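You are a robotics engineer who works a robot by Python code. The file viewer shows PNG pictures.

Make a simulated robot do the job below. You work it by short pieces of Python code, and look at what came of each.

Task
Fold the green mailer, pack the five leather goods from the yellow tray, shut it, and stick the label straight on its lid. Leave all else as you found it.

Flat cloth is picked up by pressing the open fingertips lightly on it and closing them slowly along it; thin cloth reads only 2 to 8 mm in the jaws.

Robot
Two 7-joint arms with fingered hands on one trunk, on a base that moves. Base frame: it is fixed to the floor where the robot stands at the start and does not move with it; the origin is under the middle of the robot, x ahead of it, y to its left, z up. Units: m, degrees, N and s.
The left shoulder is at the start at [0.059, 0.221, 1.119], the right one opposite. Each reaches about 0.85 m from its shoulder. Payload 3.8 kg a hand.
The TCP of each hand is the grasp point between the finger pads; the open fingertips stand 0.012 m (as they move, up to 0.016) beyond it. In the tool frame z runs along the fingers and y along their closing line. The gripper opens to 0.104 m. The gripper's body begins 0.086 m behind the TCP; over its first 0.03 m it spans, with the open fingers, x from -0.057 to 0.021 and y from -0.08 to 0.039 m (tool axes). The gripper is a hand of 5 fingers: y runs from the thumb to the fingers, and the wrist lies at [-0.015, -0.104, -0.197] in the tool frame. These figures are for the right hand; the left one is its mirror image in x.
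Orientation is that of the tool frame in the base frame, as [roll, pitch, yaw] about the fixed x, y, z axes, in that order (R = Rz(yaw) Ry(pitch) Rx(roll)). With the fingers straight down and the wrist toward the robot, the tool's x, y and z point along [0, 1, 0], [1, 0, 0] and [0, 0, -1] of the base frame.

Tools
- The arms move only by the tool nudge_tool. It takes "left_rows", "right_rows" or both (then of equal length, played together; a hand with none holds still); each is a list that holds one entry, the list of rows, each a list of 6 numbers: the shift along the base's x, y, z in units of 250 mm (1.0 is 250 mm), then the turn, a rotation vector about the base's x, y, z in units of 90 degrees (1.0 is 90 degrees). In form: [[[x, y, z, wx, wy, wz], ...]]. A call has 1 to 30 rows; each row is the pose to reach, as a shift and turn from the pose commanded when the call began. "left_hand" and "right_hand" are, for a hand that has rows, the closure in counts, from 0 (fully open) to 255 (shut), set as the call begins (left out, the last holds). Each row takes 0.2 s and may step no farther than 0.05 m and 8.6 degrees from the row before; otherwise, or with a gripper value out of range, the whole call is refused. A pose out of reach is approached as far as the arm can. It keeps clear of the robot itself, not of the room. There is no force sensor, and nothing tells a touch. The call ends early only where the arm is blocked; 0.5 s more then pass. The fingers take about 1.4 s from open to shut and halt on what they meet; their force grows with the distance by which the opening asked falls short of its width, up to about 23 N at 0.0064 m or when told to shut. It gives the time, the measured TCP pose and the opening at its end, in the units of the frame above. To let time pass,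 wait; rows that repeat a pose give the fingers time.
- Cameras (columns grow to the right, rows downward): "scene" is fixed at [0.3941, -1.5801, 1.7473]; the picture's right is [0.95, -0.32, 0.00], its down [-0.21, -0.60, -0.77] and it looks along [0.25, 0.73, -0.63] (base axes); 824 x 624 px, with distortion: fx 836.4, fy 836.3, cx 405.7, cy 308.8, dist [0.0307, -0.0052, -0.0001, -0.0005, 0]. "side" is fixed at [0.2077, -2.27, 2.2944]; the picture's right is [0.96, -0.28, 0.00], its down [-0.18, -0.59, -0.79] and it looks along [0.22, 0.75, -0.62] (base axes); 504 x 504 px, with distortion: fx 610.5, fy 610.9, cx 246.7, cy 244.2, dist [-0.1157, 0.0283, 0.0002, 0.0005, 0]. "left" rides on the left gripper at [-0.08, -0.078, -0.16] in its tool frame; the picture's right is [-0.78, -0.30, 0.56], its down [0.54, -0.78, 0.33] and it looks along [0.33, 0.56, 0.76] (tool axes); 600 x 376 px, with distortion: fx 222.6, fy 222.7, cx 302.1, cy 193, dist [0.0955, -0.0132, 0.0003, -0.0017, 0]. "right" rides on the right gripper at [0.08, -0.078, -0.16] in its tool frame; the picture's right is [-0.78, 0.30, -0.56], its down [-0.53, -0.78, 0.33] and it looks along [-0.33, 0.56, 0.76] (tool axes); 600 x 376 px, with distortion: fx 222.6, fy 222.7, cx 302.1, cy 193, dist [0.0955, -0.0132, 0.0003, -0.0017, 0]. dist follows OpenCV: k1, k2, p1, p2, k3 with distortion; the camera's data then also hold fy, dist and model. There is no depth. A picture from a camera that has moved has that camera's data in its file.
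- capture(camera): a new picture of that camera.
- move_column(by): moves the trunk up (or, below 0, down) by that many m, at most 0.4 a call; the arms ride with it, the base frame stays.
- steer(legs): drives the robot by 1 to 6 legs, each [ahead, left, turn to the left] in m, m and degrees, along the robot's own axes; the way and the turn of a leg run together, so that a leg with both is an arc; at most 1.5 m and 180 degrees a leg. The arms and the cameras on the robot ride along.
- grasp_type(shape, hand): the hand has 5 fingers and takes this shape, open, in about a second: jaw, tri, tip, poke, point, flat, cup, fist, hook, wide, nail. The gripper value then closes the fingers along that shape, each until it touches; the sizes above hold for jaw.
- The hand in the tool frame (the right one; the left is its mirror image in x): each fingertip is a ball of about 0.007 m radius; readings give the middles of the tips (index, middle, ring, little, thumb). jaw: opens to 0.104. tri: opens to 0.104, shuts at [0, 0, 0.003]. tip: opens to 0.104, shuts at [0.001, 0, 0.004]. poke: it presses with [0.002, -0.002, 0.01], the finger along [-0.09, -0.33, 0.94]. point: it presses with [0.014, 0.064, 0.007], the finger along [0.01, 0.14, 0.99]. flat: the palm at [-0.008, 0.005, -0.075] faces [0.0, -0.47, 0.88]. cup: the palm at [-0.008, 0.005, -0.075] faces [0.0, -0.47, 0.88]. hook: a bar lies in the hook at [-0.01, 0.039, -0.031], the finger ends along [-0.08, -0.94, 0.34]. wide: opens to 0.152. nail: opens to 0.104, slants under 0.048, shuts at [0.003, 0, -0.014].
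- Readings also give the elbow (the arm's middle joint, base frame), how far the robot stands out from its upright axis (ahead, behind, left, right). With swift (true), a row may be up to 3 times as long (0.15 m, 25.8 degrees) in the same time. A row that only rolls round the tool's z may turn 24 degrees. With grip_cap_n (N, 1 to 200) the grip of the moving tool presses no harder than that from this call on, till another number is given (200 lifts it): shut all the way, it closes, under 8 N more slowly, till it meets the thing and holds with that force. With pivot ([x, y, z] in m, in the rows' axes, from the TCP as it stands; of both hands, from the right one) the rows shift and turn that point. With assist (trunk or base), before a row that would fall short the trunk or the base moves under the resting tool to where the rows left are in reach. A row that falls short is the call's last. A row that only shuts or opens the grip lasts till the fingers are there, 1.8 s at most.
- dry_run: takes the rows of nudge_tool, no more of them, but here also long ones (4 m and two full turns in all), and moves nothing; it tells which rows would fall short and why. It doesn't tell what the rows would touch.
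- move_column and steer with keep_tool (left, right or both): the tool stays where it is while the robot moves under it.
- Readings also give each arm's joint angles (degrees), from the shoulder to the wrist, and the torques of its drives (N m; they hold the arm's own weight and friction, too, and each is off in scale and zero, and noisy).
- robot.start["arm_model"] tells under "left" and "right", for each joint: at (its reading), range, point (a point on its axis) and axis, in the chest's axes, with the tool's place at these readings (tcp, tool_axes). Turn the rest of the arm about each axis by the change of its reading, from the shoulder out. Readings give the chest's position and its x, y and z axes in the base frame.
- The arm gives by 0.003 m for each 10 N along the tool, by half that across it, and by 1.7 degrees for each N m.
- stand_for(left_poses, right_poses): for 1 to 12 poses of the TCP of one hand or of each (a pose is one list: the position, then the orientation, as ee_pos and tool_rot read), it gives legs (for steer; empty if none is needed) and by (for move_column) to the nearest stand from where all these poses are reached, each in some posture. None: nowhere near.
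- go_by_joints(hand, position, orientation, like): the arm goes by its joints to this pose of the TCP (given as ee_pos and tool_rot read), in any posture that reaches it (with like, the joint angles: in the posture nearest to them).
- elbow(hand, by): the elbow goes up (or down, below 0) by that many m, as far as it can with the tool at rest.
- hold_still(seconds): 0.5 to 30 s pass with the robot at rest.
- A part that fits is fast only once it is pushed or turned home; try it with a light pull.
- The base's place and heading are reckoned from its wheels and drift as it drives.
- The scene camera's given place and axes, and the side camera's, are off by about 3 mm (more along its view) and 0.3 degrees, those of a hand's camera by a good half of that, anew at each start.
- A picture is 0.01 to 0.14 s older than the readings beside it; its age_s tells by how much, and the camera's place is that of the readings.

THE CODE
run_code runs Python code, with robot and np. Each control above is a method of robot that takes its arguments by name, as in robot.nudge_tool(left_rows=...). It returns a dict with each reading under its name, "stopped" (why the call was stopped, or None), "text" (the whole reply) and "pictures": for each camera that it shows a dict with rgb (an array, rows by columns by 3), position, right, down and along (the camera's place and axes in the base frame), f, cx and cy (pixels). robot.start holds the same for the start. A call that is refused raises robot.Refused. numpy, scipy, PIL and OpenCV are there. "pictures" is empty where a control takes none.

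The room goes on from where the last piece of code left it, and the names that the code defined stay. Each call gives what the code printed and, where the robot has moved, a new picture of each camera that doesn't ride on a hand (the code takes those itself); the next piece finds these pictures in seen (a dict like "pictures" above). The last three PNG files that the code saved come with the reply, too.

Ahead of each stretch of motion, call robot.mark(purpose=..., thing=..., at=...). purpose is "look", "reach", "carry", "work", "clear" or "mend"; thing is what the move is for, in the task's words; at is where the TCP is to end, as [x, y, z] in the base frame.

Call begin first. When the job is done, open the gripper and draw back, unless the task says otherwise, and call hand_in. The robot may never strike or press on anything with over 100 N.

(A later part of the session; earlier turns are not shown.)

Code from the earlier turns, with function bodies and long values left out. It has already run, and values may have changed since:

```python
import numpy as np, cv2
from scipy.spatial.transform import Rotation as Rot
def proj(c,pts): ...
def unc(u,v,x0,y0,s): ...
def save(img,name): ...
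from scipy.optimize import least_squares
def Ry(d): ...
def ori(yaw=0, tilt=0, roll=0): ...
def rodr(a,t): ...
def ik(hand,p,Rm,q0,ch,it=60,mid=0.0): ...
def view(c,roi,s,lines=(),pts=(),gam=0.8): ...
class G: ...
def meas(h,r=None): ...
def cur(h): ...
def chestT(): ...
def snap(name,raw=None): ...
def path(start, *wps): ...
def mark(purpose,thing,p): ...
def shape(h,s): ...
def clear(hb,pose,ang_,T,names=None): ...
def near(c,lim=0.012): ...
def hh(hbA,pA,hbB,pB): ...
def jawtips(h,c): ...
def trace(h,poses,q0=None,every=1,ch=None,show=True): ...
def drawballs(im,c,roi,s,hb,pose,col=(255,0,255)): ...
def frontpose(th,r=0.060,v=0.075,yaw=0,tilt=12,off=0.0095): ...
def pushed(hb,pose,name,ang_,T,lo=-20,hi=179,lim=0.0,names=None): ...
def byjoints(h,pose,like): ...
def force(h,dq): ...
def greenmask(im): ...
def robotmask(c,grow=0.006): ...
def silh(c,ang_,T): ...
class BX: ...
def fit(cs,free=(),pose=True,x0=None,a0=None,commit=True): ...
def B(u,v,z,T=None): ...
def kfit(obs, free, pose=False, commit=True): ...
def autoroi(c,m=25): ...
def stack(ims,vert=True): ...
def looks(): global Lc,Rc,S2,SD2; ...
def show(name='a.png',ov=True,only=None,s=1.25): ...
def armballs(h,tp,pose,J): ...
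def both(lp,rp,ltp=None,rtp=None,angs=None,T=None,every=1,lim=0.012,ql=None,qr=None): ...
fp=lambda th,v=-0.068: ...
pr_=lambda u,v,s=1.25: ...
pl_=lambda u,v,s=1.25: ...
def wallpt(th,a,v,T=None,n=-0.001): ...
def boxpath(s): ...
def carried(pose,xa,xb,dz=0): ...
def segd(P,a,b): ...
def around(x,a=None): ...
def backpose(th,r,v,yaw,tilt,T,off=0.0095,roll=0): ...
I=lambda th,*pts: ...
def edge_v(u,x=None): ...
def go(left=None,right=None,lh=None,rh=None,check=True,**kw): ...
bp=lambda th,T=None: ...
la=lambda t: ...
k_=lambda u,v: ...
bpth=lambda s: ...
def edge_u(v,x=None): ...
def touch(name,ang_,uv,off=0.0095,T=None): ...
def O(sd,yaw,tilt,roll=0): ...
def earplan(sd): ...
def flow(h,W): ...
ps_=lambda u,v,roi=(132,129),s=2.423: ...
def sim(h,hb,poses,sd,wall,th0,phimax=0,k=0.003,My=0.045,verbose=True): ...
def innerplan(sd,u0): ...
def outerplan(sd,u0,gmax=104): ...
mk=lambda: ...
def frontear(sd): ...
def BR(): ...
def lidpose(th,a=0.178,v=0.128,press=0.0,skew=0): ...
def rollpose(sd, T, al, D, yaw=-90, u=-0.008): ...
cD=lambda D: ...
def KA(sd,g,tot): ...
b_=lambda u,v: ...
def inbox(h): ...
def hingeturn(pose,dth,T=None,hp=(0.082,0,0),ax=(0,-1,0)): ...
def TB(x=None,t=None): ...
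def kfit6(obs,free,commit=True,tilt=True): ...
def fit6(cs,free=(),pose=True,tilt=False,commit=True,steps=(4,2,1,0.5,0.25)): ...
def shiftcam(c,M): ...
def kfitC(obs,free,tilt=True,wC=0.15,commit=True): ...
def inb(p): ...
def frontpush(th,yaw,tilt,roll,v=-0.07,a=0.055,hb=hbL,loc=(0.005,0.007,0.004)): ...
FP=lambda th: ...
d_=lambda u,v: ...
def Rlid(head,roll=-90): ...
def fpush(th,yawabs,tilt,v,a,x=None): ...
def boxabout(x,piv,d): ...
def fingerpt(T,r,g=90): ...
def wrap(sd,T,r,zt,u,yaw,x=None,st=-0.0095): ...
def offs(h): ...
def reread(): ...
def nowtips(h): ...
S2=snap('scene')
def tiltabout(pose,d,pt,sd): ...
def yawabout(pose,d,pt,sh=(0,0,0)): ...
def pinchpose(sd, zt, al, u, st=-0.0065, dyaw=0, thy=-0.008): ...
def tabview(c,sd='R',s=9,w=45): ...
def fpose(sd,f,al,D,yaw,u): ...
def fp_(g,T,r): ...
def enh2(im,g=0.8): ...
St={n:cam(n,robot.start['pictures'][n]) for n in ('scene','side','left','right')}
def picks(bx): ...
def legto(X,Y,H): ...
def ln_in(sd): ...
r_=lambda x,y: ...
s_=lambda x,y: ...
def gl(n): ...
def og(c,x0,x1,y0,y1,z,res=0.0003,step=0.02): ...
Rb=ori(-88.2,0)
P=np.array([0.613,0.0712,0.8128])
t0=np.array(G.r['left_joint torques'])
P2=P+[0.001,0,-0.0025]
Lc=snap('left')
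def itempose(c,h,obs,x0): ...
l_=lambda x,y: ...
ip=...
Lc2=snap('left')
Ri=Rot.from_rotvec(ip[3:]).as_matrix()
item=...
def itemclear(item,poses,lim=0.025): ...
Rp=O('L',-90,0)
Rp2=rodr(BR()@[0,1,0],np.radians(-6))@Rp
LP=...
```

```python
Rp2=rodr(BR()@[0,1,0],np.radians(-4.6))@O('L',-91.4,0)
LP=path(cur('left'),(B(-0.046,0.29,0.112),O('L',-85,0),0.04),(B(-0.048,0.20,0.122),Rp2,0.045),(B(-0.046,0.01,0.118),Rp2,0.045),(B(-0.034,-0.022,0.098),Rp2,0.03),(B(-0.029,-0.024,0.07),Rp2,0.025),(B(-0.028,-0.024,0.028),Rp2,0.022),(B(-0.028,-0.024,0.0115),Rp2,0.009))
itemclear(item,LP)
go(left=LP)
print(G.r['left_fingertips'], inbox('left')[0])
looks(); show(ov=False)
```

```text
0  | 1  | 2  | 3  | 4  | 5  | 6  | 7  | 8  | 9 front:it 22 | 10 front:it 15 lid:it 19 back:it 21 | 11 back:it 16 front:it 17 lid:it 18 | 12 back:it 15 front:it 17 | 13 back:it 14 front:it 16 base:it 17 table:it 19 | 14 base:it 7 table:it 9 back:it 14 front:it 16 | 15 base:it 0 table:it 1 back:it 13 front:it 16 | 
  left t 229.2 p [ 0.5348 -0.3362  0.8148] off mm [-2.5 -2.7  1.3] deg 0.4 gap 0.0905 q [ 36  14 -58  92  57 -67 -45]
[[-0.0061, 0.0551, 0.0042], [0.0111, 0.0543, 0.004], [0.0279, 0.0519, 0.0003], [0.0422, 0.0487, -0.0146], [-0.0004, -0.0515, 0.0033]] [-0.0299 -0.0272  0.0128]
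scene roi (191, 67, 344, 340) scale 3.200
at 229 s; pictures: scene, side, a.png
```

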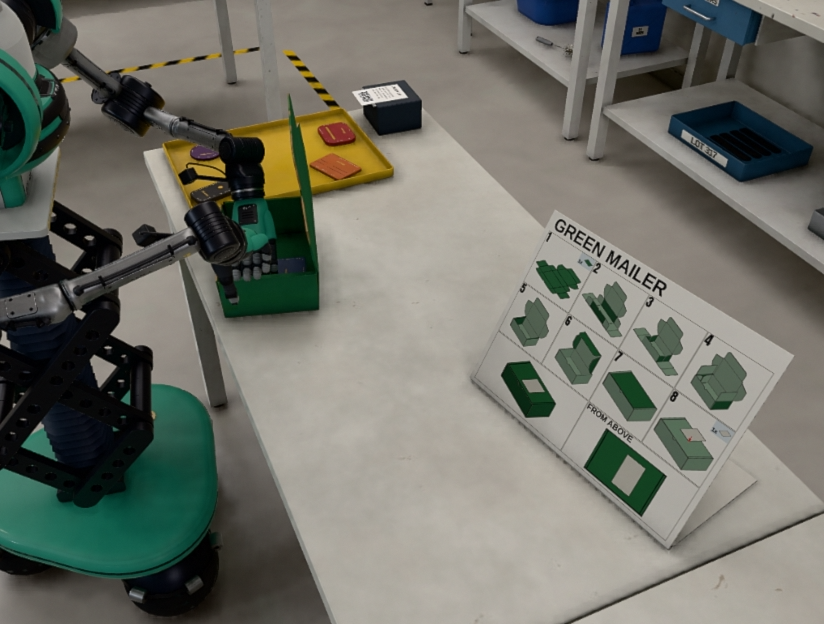

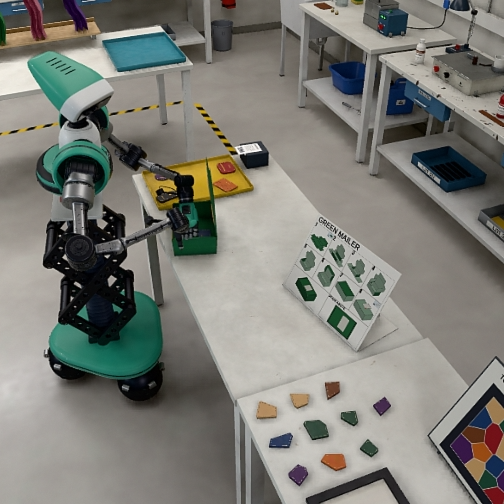

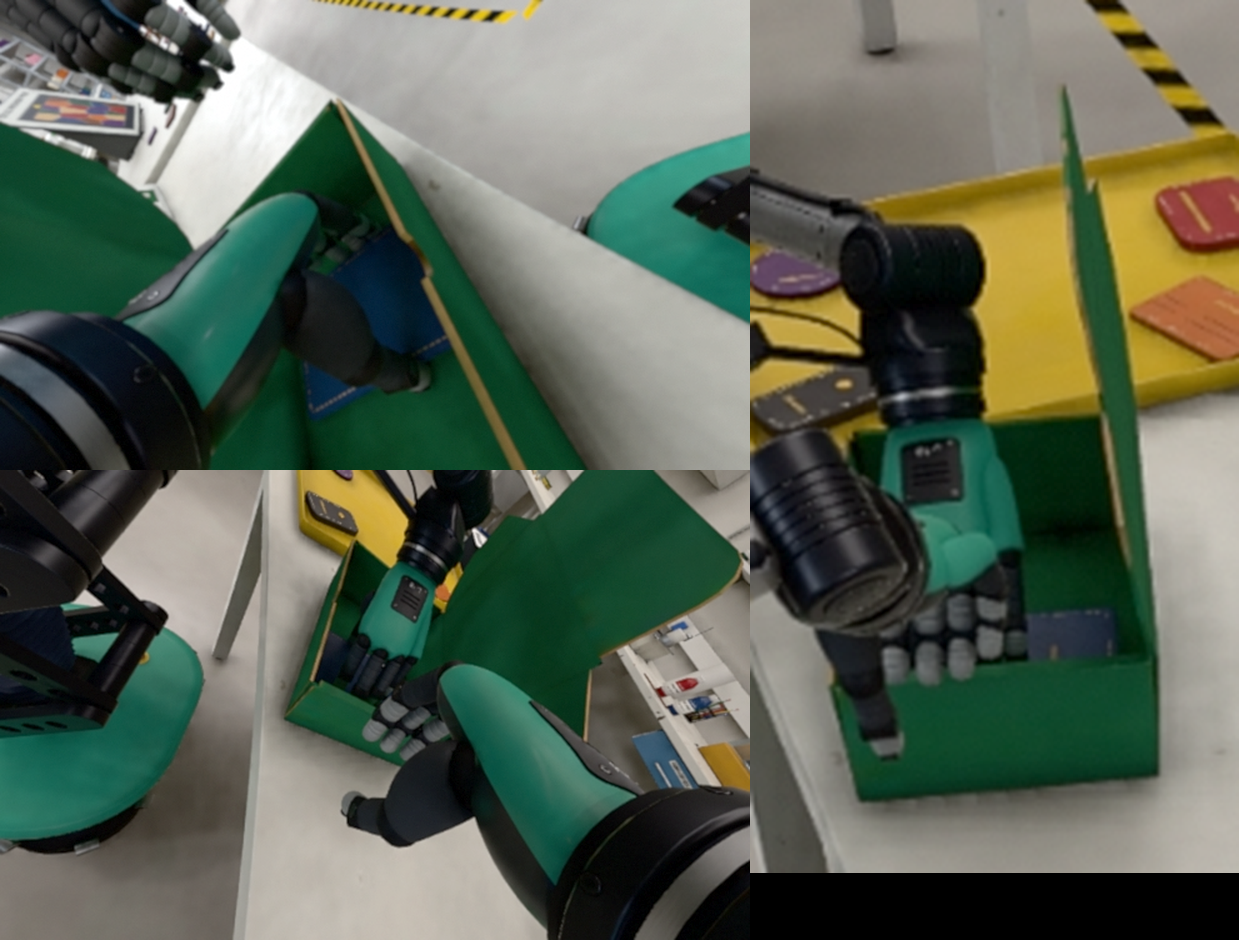

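```python
a=og(S2,0.70,0.92,-0.08,0.22,0.812,0.0004); b=og(St['left'],0.70,0.92,-0.08,0.22,0.812,0.0004)
save(stack([a,b],False),'a.png')
ch=chestT(); q0=np.array([18,56,-23,88,94,-74,-80.])
for rl in (0,-8,-14,-20):
    for yw in (-90,-80):
        Rm=Ry(rl)@ori(yw,0); q,e,er,J=ik('left',np.array([0.820,0.147,0.812]),Rm,q0,ch,100,0.1); print(rl,yw,np.round(q).astype(int),round(e,4),round(er,1))
q,e,er,J=ik('left',np.array([0.78,0.0,0.812]),ori(27,0),q0,ch,200,0.1); print(np.round(q).astype(int),round(e,4),round(er,1))
q,e,er,J=ik('left',np.array([0.78,0.0,0.812]),ori(-63,0),q0,ch,200,0.1); print(np.round(q).astype(int),round(e,4),round(er,1))
```

```text
0 -90 [  67   29  -34   16   78  -86 -111] 0.0619 4.5
0 -80 [  65   29  -32   16   78  -81 -104] 0.0501 3.3
-8 -90 [  65   30  -32   16   79  -81 -117] 0.0431 2.8
-8 -80 [  64   30  -29   16   80  -76 -110] 0.0316 1.8
-14 -90 [  64   30  -29   16   80  -77 -121] 0.0293 1.7
-14 -80 [  62   30  -25   16   81  -73 -115] 0.0183 0.9
-20 -90 [  62   30  -25   16   81  -74 -127] 0.016 0.8
-20 -80 [  60   30  -20   17   80  -70 -120] 0.005 0.3
[ 31  20 -25  79  -1 -75  54] 0.0 0.0
[ 47  31 -33  54  76 -65 -62] 0.0 0.0
at 229 s; pictures: a.png
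```

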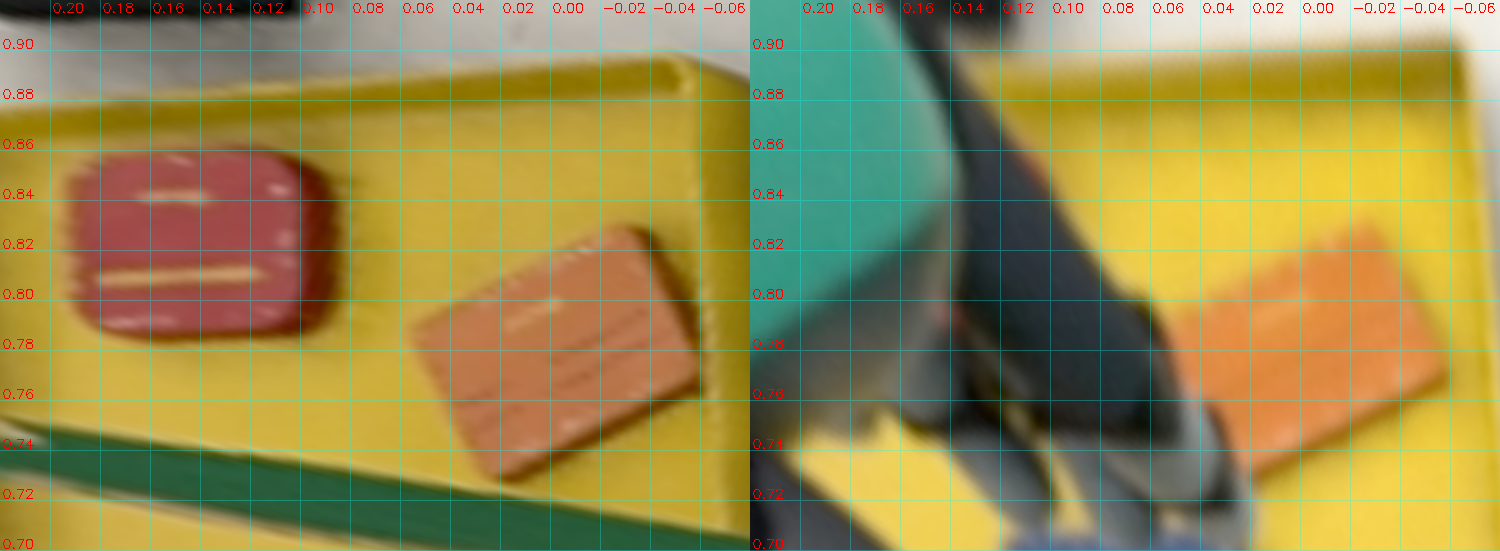

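```python
Ro=ori(26,0); Po=np.array([0.780,0.0,0.812])
LP=[cur('left')]*2+path(cur('left'),(B(-0.03,-0.024,0.035),Rp2,0.015),(B(-0.036,-0.02,0.10),Rp2,0.04),(B(-0.044,0.04,0.118),O('L',-85,0),0.045),(B(-0.046,0.22,0.118),O('L',-55,0),0.045),(np.array([0.68,0.04,0.90]),ori(-15,0),0.045),(Po+[-0.012,0.012,0.055],ori(20,0),0.04),(Po+[0,0,0.04],Ro,0.03))
print(len(LP)); Q=both(LP,None,ltp=jawtips('left',0),lim=0.04)
q,Js=trace('left',LP,every=3)
q,e,er,J=ik('left',np.array([0.823,0.147,0.812]),ori(93,0),q,ch,200,0.1); print(np.round(q).astype(int),round(e,4),round(er,1),np.round(J[3],2))
```

```text
23
0   L[base:idx3 1 table:idx3 3 inR:mid1 19 efR:mid1 25 outR:mid1 28 front:palm 29 topR:mid1 30 ebR:ring2 31] R[]
1   L[base:idx3 1 table:idx3 3 inR:mid1 19 efR:mid1 25 outR:mid1 28 front:palm 29 topR:mid1 30 ebR:ring2 31] R[]
2   L[base:idx3 16 table:idx3 18 inR:mid1 19 topR:mid1 23 efR:mid1 25 outR:mid1 28 ebR:ring2 32 front:idx1 32] R[]
3   L[inR:mid2 22 topR:mid2 24 efR:mid2 28 outR:mid2 31 ebR:ring3 33 front:idx1 34] R[]
4   L[inR:mid3 31 topR:mid3 33 front:idx3 38 efR:idx3 38] R[]
5   L[] R[]
6   L[topL:th3 29 inL:th3 31 outL:th3 32 efL:th3 34] R[]
7   L[] R[]
8   L[topL:mid3 34 inL:mid3 35 outL:mid3 40] R[]
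9   L[topL:idx3 31 outL:idx3 32 inL:idx3 35 efL:idx3 38] R[]
10   L[] R[]
11   L[] R[]
12   L[] R[]
13   L[] R[]
14   L[] R[]
15   L[] R[]
16   L[] R[]
17   L[] R[]
18   L[] R[]
19   L[] R[]
20   L[] R[]
21   L[] R[]
22   L[] R[]
end q [ 42  33 -43  84  15 -78  64] [-14  63  11 119  98 -71 -58]
0 [ 37  15 -59  91  58 -67 -46] err 0.000 0.0 elb [0.39 0.05 1.  ] wr [ 0.56 -0.23  1.01]
3 [ 41  17 -60  97  60 -70 -40] err 0.000 0.0 elb [0.41 0.06 1.01] wr [ 0.56 -0.23  1.05]
6 [ 43  32 -53 112  69 -75 -28] err 0.000 0.0 elb [0.41 0.13 1.04] wr [ 0.56 -0.15  1.12]
9 [ 32  57 -41 123  72 -63 -17] err 0.000 0.0 elb [0.34 0.24 1.08] wr [ 0.54 -0.01  1.12]
12 [ 26  67 -36 122  66 -55  -1] err 0.000 0.0 elb [0.31 0.27 1.11] wr [0.55 0.04 1.11]
15 [ 24  67 -34 116  54 -54  20] err 0.000 0.0 elb [0.31 0.27 1.12] wr [0.57 0.07 1.1 ]
18 [ 29  57 -36 107  37 -64  40] err 0.000 0.0 elb [0.33 0.24 1.08] wr [0.6  0.05 1.09]
21 [ 39  40 -41  92  20 -76  58] err 0.000 0.0 elb [0.39 0.17 1.05] wr [ 0.66 -0.01  1.07]
22 [ 42  33 -43  84  15 -78  64] err 0.000 0.0 elb [0.4  0.14 1.04] wr [ 0.68 -0.03  1.05]
[ 66  13 -34  17  -1 -82 103] 0.0122 1.0 [0.49 0.04 1.11]
at 229 s; pictures: none, as the robot has not moved
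```

```python
mark('clear','blue leather wallet',LP[5][0])
go(left=LP[:1],lh=0,quiet=True); print(G.r['left_fingertips'])
mark('reach','orange leather card holder',Po)
go(left=LP[2:])
looks()
a=og(Lc,0.70,0.92,-0.08,0.22,0.807,0.0004); b=view(Lc,(0,0,600,376),1.4)
save(stack([a,b],False),'a.png')
```

```text
[[-0.0063, 0.0582, 0.003], [0.0112, 0.0602, 0.0042], [0.027, 0.0581, -0.0003], [0.0424, 0.0578, -0.0191], [0.001, -0.0596, 0.0022]]
  left t 235.8 p [ 0.7806 -0.0017  0.8536] off mm [ 0.6 -1.7  1.6] deg 0.2 gap 0.1011 q [ 35  25 -29  85   5 -80  55]
at 236 s; pictures: scene, side, a.png
```

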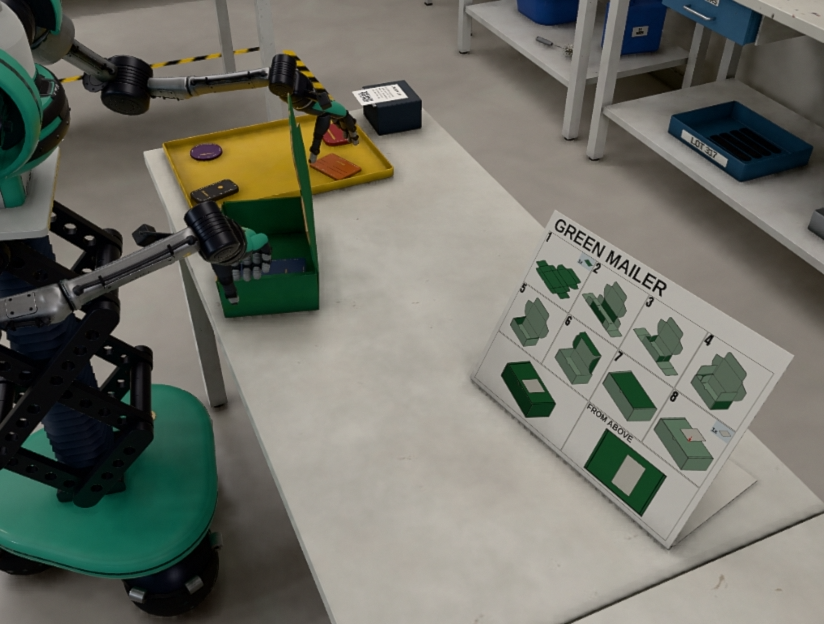

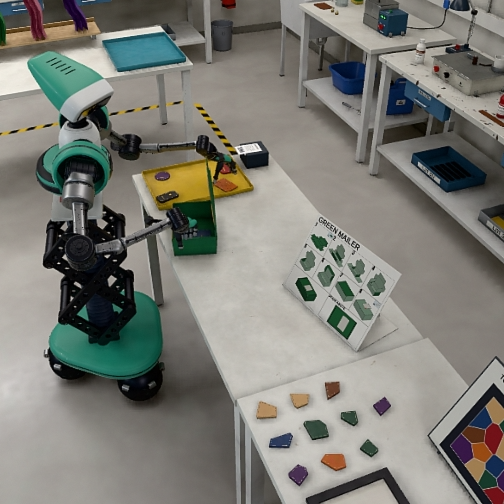

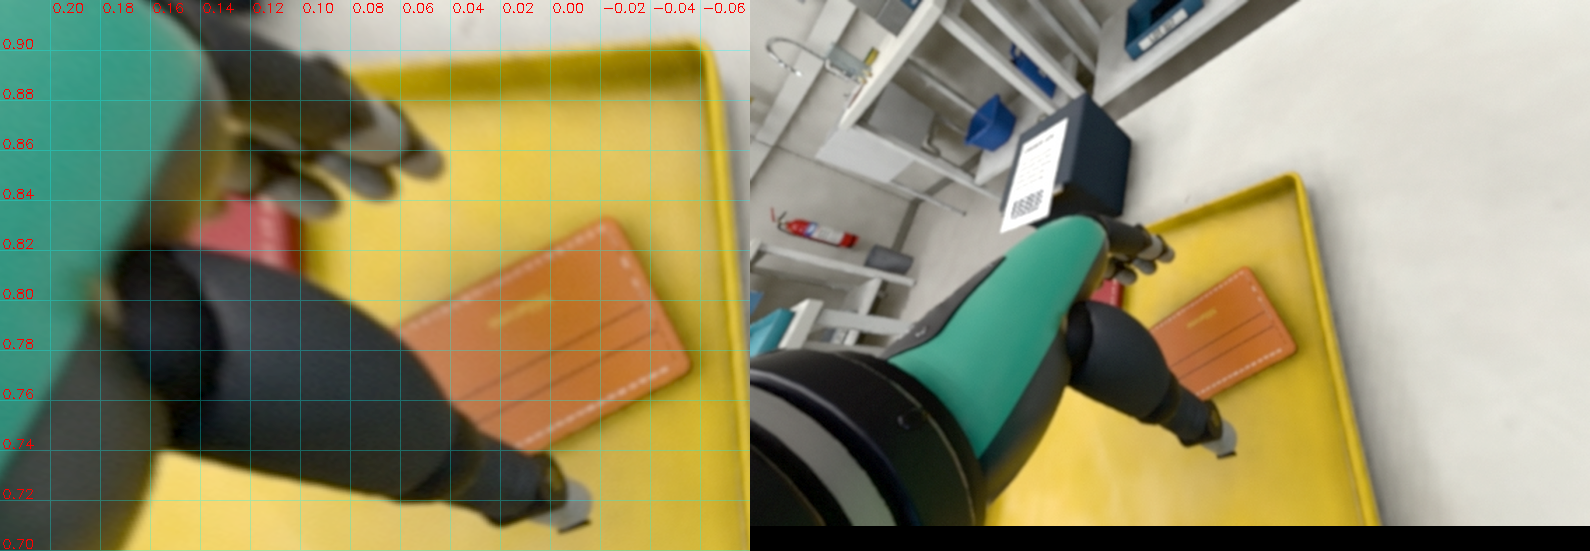

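```python
LAB1=Lc
def Dtip(h='left'):
    t=np.array(G.r[h+'_fingertips']); return np.round(t[:3,1]-t[4,1],4)
Ro=ori(27.3,0); Po=np.array([0.781,0.002,0.8108])
go(left=path(cur('left'),(Po+[0,0,0.014],Ro,0.018),(Po,Ro,0.008)),lh=48); print(G.r['left_fingertips'])
go(left=[(Po,Ro)],lh=255,grip_cap_n=14); print(G.r['left_fingertips'],Dtip())
Lc=snap('left'); a=view(Lc,(230,150,420,360),3.5,gam=0.6)
if 0.07<Dtip()[0]<0.09:
    mark('carry','orange leather card holder',B(0,-0.025,0.02))
    go(left=path(cur('left'),(Po+[0,0,0.012],Ro,0.005),(Po+[-0.006,0.003,0.035],Ro,0.012))); print(G.r['left_fingertips'],Dtip())
Lc=snap('left'); save(stack([a,view(Lc,(230,150,420,360),3.5,gam=0.6)],False),'a.png')
```

```text
left t 237.1 p [0.779  0.0009 0.8152] off mm [-2.  -1.1  4.4] deg 0.4 gap 0.0824 q [ 33  24 -30  80   2 -75  58]
[[-0.0063, 0.0491, 0.004], [0.0109, 0.0497, 0.0037], [0.0269, 0.0503, -0.0001], [0.0426, 0.0499, -0.0145], [0.0006, -0.0501, 0.0027]]
  left t 237.8 p [0.7792 0.0011 0.8155] off mm [-1.8 -0.9  4.7] deg 0.4 gap 0.0704 q [ 33  24 -30  80   2 -75  58]
[[-0.0055, 0.0424, 0.004], [0.0113, 0.0458, 0.0039], [0.0265, 0.0421, -0.0003], [0.0435, 0.0448, -0.0128], [-0.0006, -0.0422, 0.0027]] [0.0846 0.088  0.0843]
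  left t 239.2 p [0.7731 0.0045 0.8465] off mm [-1.9 -0.5  0.7] deg 0.1 gap 0.0372 q [ 33  26 -28  86   4 -80  56]
[[-0.0057, 0.0222, 0.0019], [0.0113, 0.0258, 0.0015], [0.0273, 0.0348, 0.0003], [0.0421, 0.0298, -0.0127], [-0.0023, -0.0107, -0.0006]] [0.0329 0.0365 0.0455]
at 239 s; pictures: scene, side, a.png
```

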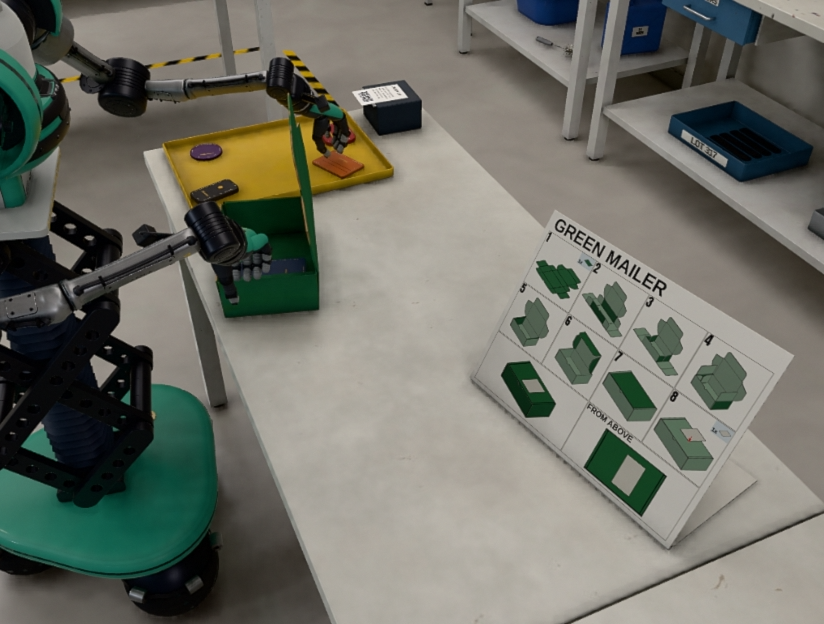

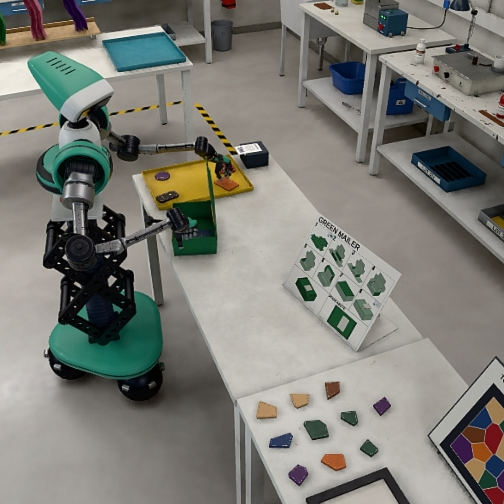

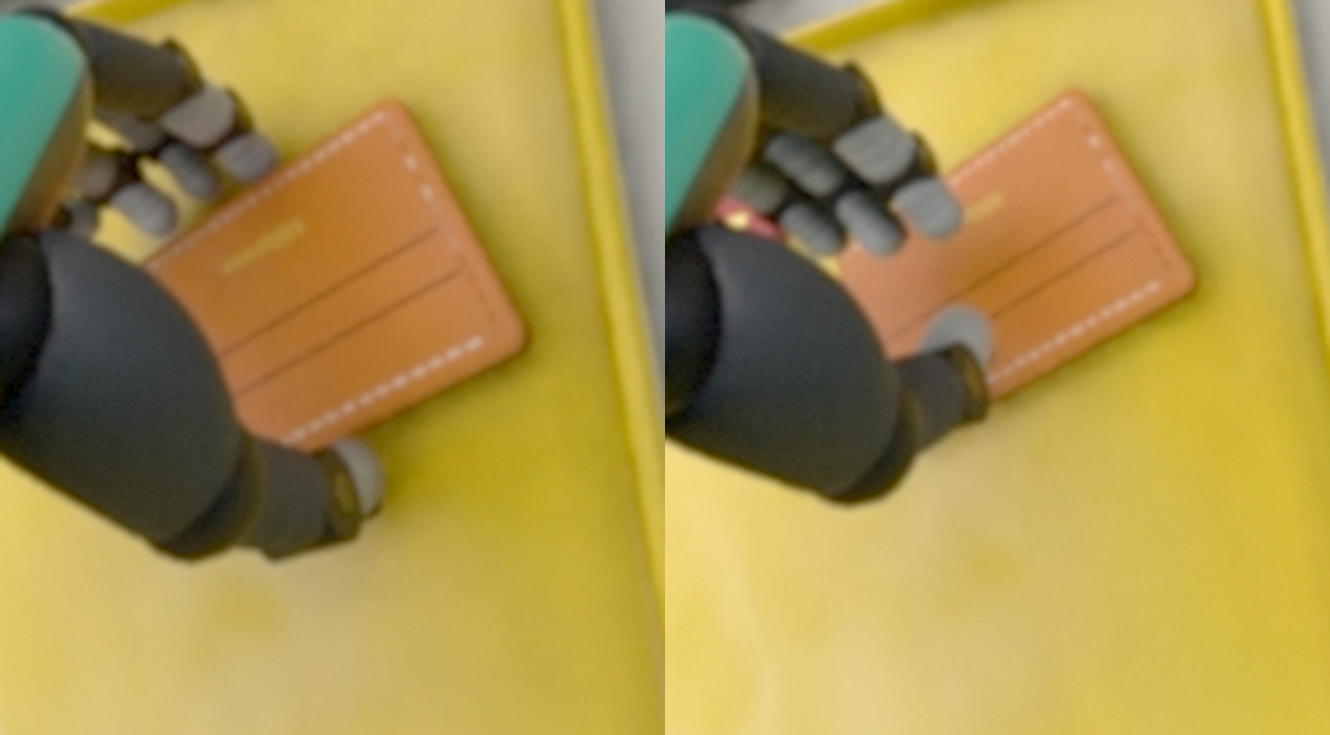

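```python
S2=snap('scene')
a=og(Lc,0.71,0.86,-0.08,0.08,0.808,0.0003); b=og(S2,0.71,0.86,-0.08,0.08,0.808,0.0003); c_=og(LAB1,0.71,0.86,-0.08,0.08,0.808,0.0003)
save(stack([a,c_,b],False),'a.png')
for r in G.log[-4:]: print(r['t'],r['left_joint torques'],r['text'][:150])
```

```text
235.8 [8.8, 3.11, 3.82, 5.67, -0.85, 0.95, 0.16] t: 235.8
left_ee_pos: [0.7886, -0.0062, 0.8536]
left_tool_rot: [-179.9, 0.0, 115.7]
left_finger_gap: 0.1011
left_shape: jaw
left_fingertips: [[-0.0063
237.1 [6.34, 3.26, 2.05, 4.06, -0.19, 0.48, 0.14] t: 237.1
left_ee_pos: [0.7871, -0.0036, 0.8152]
left_tool_rot: [179.6, 0.0, 116.9]
left_finger_gap: 0.0824
left_shape: jaw
left_fingertips: [[-0.0063,
237.8 [6.47, 2.54, 1.81, 3.33, -0.11, 0.04, 0.06] t: 237.8
left_ee_pos: [0.7873, -0.0034, 0.8155]
left_tool_rot: [179.6, 0.1, 116.9]
left_finger_gap: 0.0704
left_shape: jaw
left_fingertips: [[-0.0055,
239.2 [8.81, 3.25, 3.3, 4.91, -0.79, 0.78, 0.1] t: 239.2
left_ee_pos: [0.7812, 0.0, 0.8465]
left_tool_rot: [-179.9, 0.0, 116.9]
left_finger_gap: 0.0372
left_shape: jaw
left_fingertips: [[-0.0057, 0.
at 240 s; pictures: a.png
```

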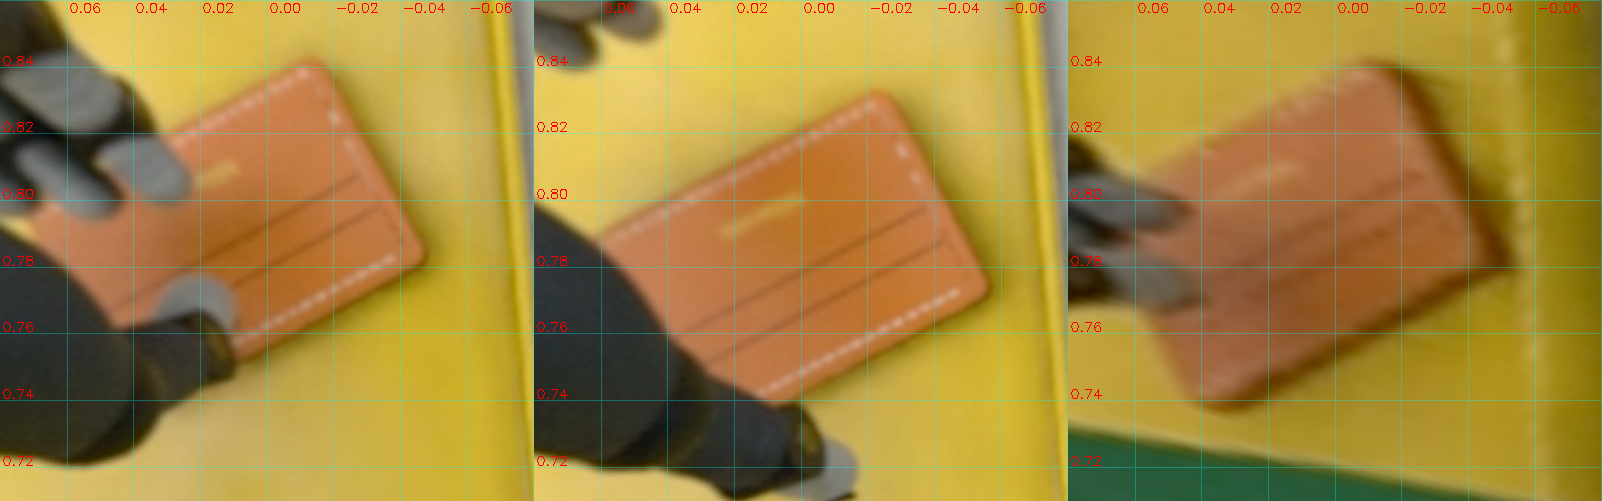

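```python
Ro=ori(28,1.0); Po=np.array([0.7905,0.0135,0.8125])
mark('mend','orange leather card holder',Po)
shape('left','tri')
go(left=path(cur('left'),(Po+[0,0,0.016],Ro,0.012),(Po,Ro,0.006)),lh=58); print(G.r['left_fingertips'])
Lc=snap('left'); a=view(Lc,(230,150,420,360),3.5,gam=0.6)
go(left=[(Po,Ro)]*6,lh=255,grip_cap_n=5); print(G.r['left_fingertips'],Dtip())
Lc=snap('left'); save(stack([a,view(Lc,(230,150,420,360),3.5,gam=0.6)],False),'a.png')
```

```text
left tri None [[-0.0081, 0.0561, 0.0028], [0.0085, 0.0538, 0.0059], [0.0244, -0.0083, -0.0518], [0.0365, -0.0087, -0.0588], [0.0005, -0.0566, 0.0025]]
  left t 242.9 p [0.7888 0.0124 0.8147] off mm [-1.7 -1.1  2.2] deg 0.4 gap 0.082 q [ 34  24 -29  78   2 -74  57]
[[-0.0082, 0.0473, 0.0036], [0.0089, 0.0484, 0.0041], [0.0253, -0.007, -0.0553], [0.0372, -0.0085, -0.063], [0.0001, -0.0485, 0.0034]]
  left t 244.3 p [0.7894 0.0122 0.8156] off mm [-1.1 -1.3  3.1] deg 0.6 gap 0.0684 q [ 34  24 -29  78   3 -74  57]
[[-0.0094, 0.0397, 0.0042], [0.0093, 0.0397, 0.0049], [0.025, -0.0064, -0.0642], [0.0369, -0.0064, -0.069], [0.0, -0.0418, 0.0034]] [0.0815 0.0815 0.0354]
at 244 s; pictures: scene, side, a.png
```

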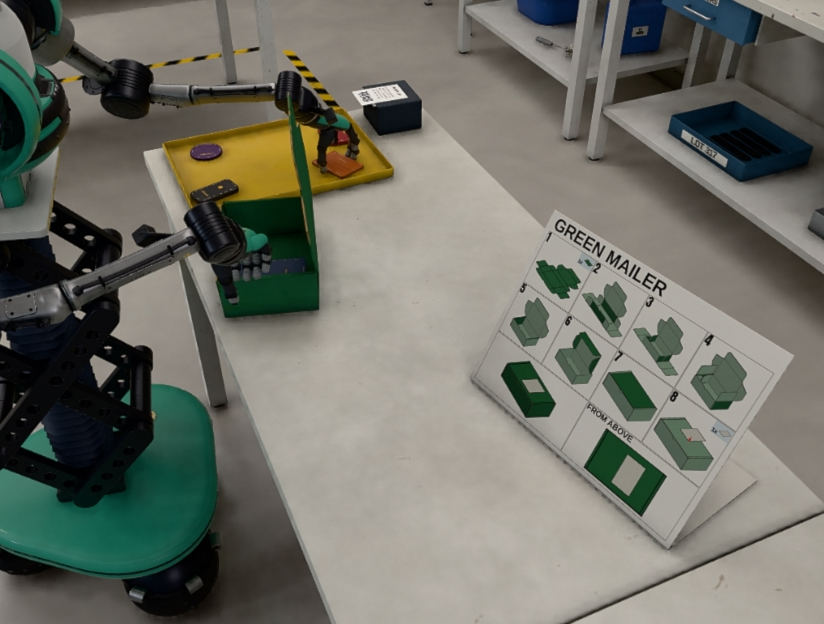

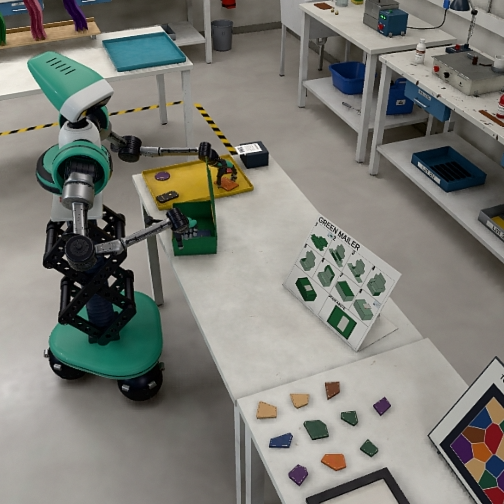

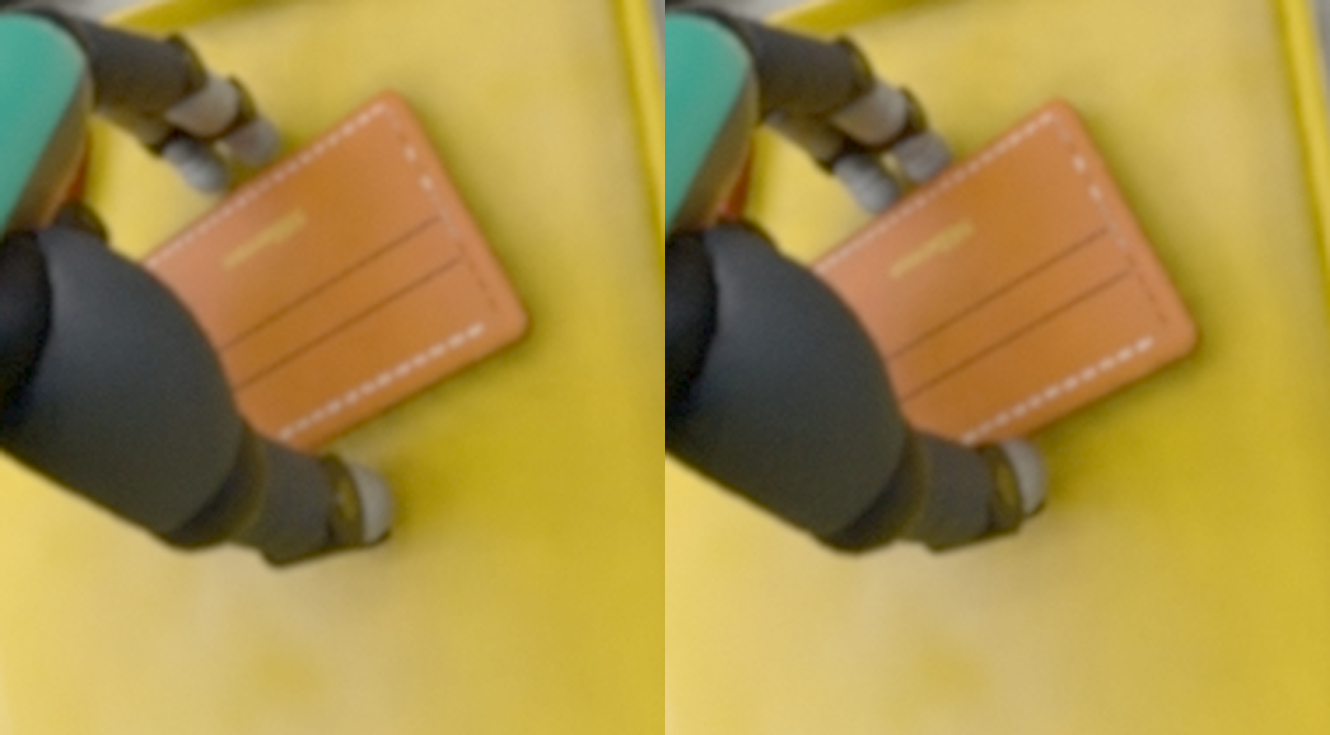

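```python
mark('carry','orange leather card holder',B(0,-0.025,0.02))
go(left=path(cur('left'),(Po+[0,0,0.024],Ro,0.006))); print(G.r['left_fingertips'],Dtip())
Lc=snap('left'); a=view(Lc,(230,150,420,360),3.5,gam=0.6)
import time; time.sleep(1.0)
Lc=snap('left'); save(stack([a,view(Lc,(230,150,420,360),3.5,gam=0.6)],False),'a.png')
```

```text
left t 245.4 p [0.7893 0.0111 0.8382] off mm [-1.2 -2.4  1.7] deg 0.4 gap 0.0673 q [ 34  24 -28  81   3 -77  56]
[[-0.0094, 0.0397, 0.0042], [0.0093, 0.0397, 0.0049], [0.0251, -0.005, -0.0647], [0.0376, -0.0057, -0.0695], [-0.0003, -0.0413, 0.0027]] [0.081  0.081  0.0363]
at 245 s; pictures: scene, side, a.png
```

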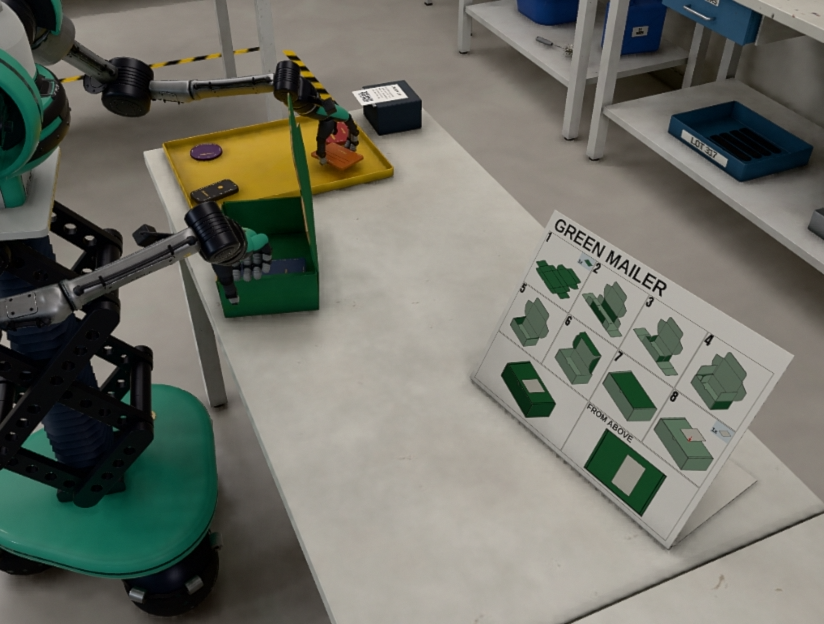

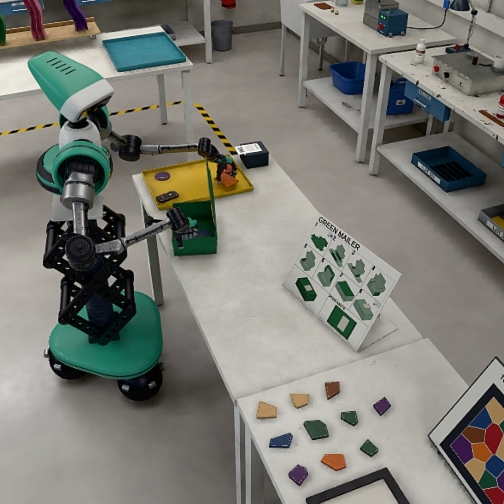

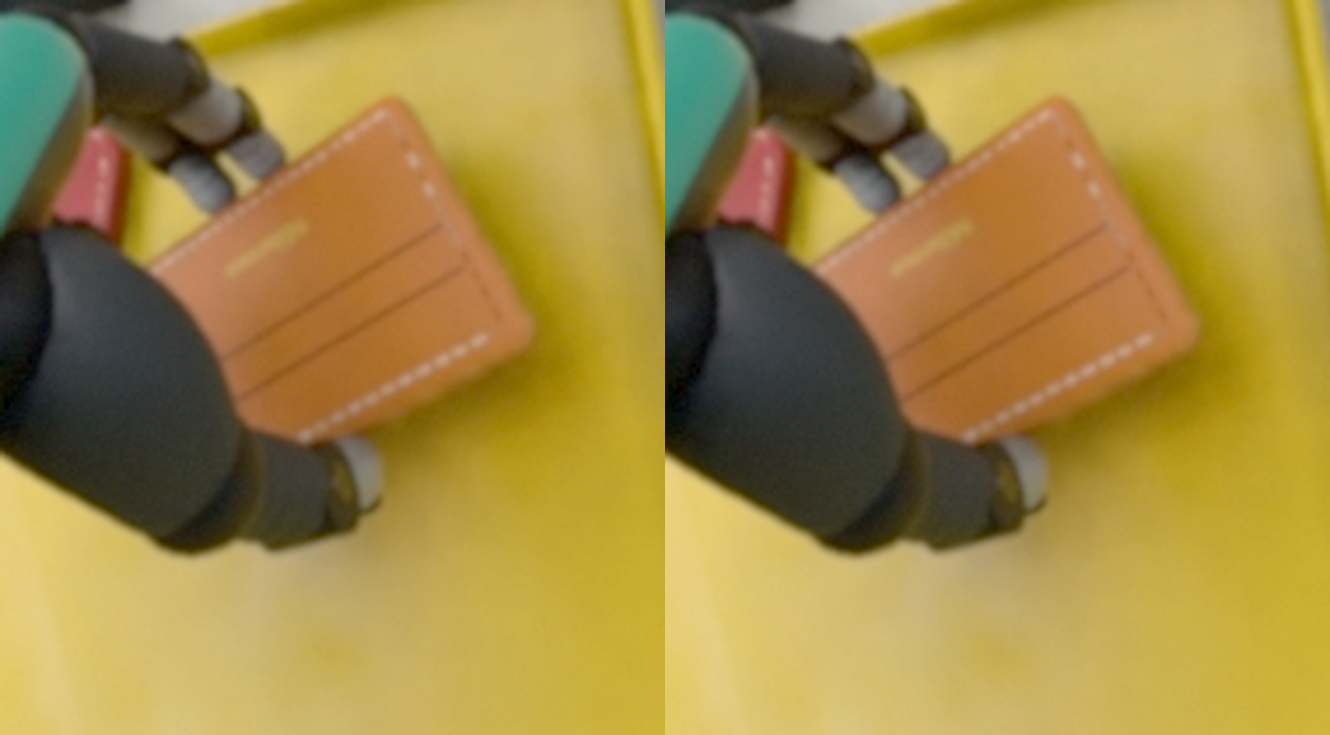

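```python
def slab(a,b,z0=0.005,z1=0.011): return np.array([[x,y,z] for x in np.linspace(-a/2,a/2,7) for y in np.linspace(-b/2,b/2,5) for z in (z0,z1)])
Rp=O('L',0,1)
LP=path(cur('left'),(np.array([0.765,0.025,0.875]),ori(22,1),0.03),(np.array([0.68,0.045,0.905]),ori(8,1),0.045),(B(-0.03,0.27,0.115),Rp,0.045),(B(-0.035,0.17,0.115),Rp,0.045),(B(-0.025,0.0,0.113),Rp,0.045),(B(-0.010,-0.020,0.092),Rp,0.03),(B(-0.003,-0.022,0.04),Rp,0.028),(B(0,-0.022,0.0175),Rp,0.011))
print(len(LP)); Q=both(LP,None,lim=0.03); itemclear(slab(0.098,0.07),LP)
```

```text
18
0   L[] R[]
1   L[] R[]
2   L[] R[]
3   L[] R[]
4   L[] R[]
5   L[] R[]
6   L[] R[]
7   L[] R[]
8   L[] R[]
9   L[topL:th3 24 inL:th3 26 outL:mid3 26 efL:th3 28 front:th3 28] R[]
10   L[front:th3 29] R[]
11   L[front:th3 30] R[]
12   L[front:th3 30] R[]
13   L[lid:mid1 22 front:th3 29] R[]
14   L[lid:mid1 21 front:th2 25 back:mid2 30] R[]
15 hh 49 cam/idx1  L[back:mid1 20 lid:mid1 20 front:th2 27 base:th3 27 table:th3 29] R[]
16 hh 47 cam/idx1  L[base:th3 17 back:mid1 18 table:th3 19 lid:mid1 21 front:th2 28] R[]
17 hh 45 cam/idx1  L[base:th3 6 table:th3 8 back:mid1 16 lid:mid1 25 front:th2 29] R[]
end q [ 32   7 -67  97  -5 -84  62] [-15  63  12 119  98 -71 -58]
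0  | 1  | 2  | 3  | 4  | 5  | 6  | 7  | 8 topL:it 24 | 9 topL:it 24 | 10 topL:it 23 | 11  | 12  | 13  | 14  | 15  | 16 base:it 16 table:it 18 | 17 base:it 6 table:it 8 |
at 245 s; pictures: none, as the robot has not moved
```

```python
go(left=LP); print(G.r['left_fingertips'],Dtip(),inbox('left')[0])
looks(); show(ov=False)
Rr_=Ry(-7)@ori(93,1); Pr_=np.array([0.820,0.147,0.8125])
LP2=path(cur('left'),(B(-0.003,-0.022,0.04),Rp,0.015),(B(-0.012,-0.02,0.10),Rp,0.04),(B(-0.028,0.03,0.118),Rp,0.045),(B(-0.03,0.25,0.118),O('L',15,1),0.048),(np.array([0.69,0.10,0.905]),ori(45,1),0.048,8.3),(Pr_+[-0.015,0,0.055],Ry(-7)@ori(86,1),0.04,8.3),(Pr_+[0,0,0.04],Rr_,0.03))
tp=np.array(G.r['left_fingertips']); tp[:2,1]+=0.008; tp[4,1]-=0.008
print(len(LP2)); Q=both(LP2,None,ltp=tp,lim=0.03,every=2); q,Js=trace('left',LP2+[(Pr_,Rr_)],every=4)
```

```text
left t 249.5 p [ 0.562  -0.3381  0.8236] off mm [-3.1 -0.9  4.1] deg 0.4 gap 0.0663 q [ 27   4 -62  98  -8 -84  57]
[[-0.0094, 0.0397, 0.0042], [0.0093, 0.0397, 0.0049], [0.0251, -0.005, -0.0647], [0.0376, -0.0057, -0.0695], [-0.0003, -0.0413, 0.0027]] [0.081  0.081  0.0363] [-0.0029 -0.0236  0.0216]
scene roi (191, 67, 344, 340) scale 3.200
20
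0 hh 47 cam/idx1  L[back:mid1 16 lid:mid1 17 base:th3 21 front:th2 22 table:th3 23] R[]
2   L[lid:mid1 20 front:th3 23] R[]
4   L[] R[]
6   L[] R[]
8   L[] R[]
10   L[] R[]
12   L[] R[]
14   L[] R[]
16   L[] R[]
18   L[] R[]
19   L[] R[]
end q [ 56  18 -25  42  -8 -91 104] [-14  63  12 119  98 -71 -58]
0 [ 28   4 -62  99  -8 -86  57] err 0.000 0.0 elb [0.35 0.   0.96] wr [ 0.46 -0.3   1.03]
4 [  27   16  -54  123   -1 -100   52] err 0.000 0.0 elb [0.35 0.06 0.97] wr [ 0.45 -0.22  1.12]
8 [ 15  43 -31 134  14 -91  56] err 0.000 0.0 elb [0.3  0.2  1.01] wr [ 0.48 -0.05  1.12]
12 [ 20  46 -23 116  13 -96  71] err 0.000 0.0 elb [0.32 0.21 1.03] wr [0.57 0.01 1.1 ]
16 [ 36  33 -26  84   2 -98  88] err 0.000 0.0 elb [0.39 0.15 1.03] wr [0.69 0.03 1.07]
20 [ 57  15 -26  31  -9 -83 106] err 0.000 0.0 elb [0.47 0.06 1.08] wr [0.79 0.04 1.01]
at 249 s; pictures: scene, side, a.png
```

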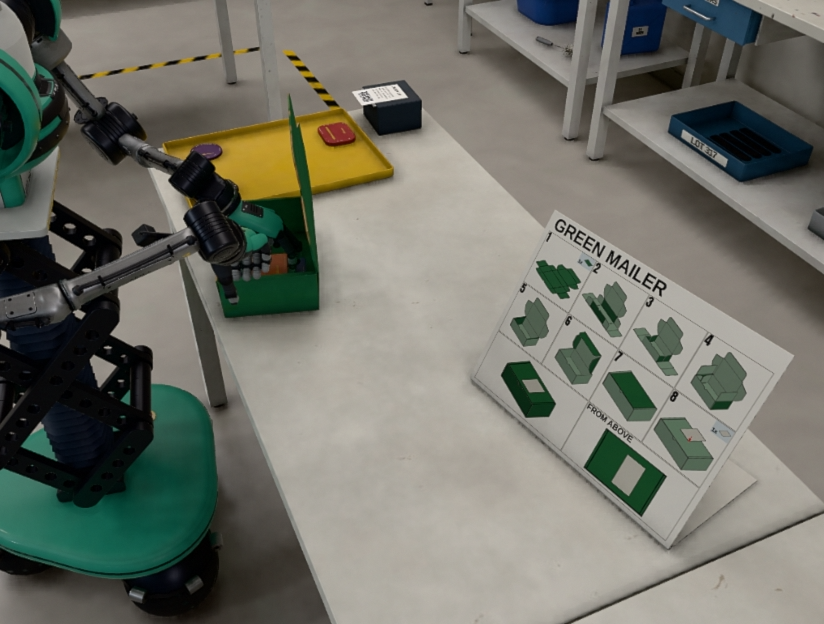

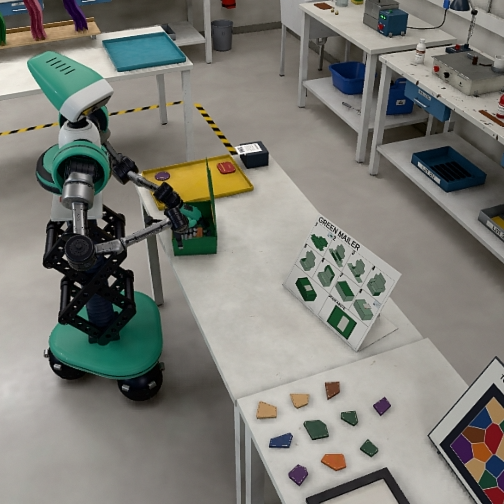

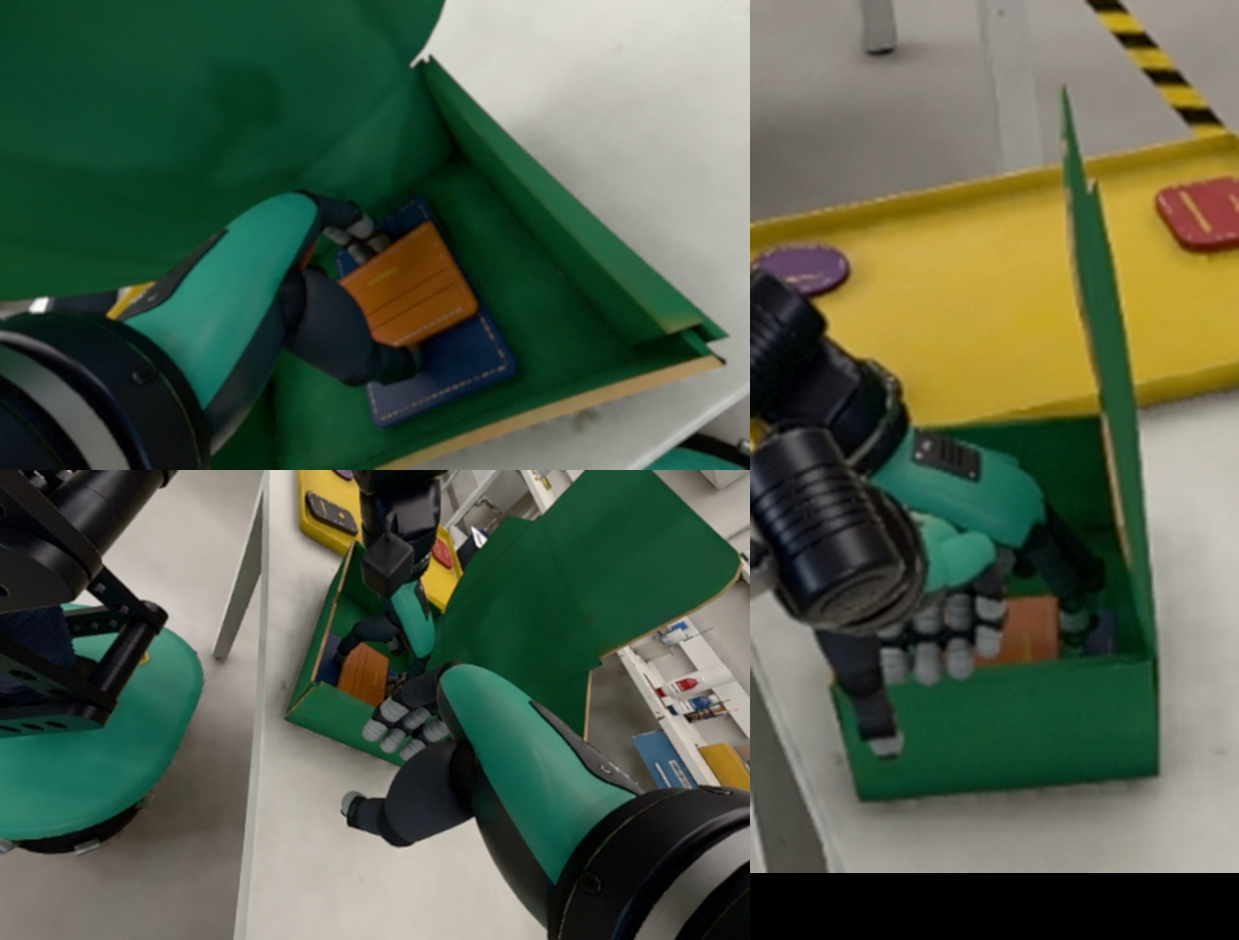

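```python
mark('clear','orange leather card holder',B(-0.012,-0.02,0.10))
go(left=[cur('left')],lh=45,quiet=True); print(Dtip())
Rr_=Ry(-6)@ori(93,1); Pr_=np.array([0.820,0.147,0.8125])
LP2=path(cur('left'),(B(-0.003,-0.022,0.04),Rp,0.015),(B(-0.008,-0.02,0.10),Rp,0.04),(B(-0.028,0.03,0.12),Rp,0.045),(B(-0.03,0.25,0.118),O('L',15,1),0.048),(np.array([0.69,0.10,0.905]),ori(45,1),0.048,8.3),(Pr_+[-0.015,0,0.055],Ry(-6)@ori(86,1),0.04,8.3),(Pr_+[0,0,0.038],Rr_,0.03))
mark('reach','red leather purse',Pr_)
go(left=LP2,lh=0); print(G.r['left_fingertips'])
looks(); LAB2=Lc
a=og(Lc,0.76,0.90,0.06,0.24,0.813,0.0003); b=view(Lc,(0,0,600,376),1.5)
save(stack([a,b],False),'a.png')
```

```text
[0.1049 0.1034 0.0476]
  left t 255.5 p [0.8177 0.145  0.8491] off mm [-2.3 -2.  -1.4] deg 0.2 gap 0.1017 q [ 54  14 -17  42 -16 -91 100]
[[-0.0097, 0.0581, 0.0031], [0.009, 0.0596, 0.0044], [0.0255, -0.0077, -0.0549], [0.0356, -0.0075, -0.062], [0.0001, -0.0602, 0.0009]]
at 255 s; pictures: scene, side, a.png
```

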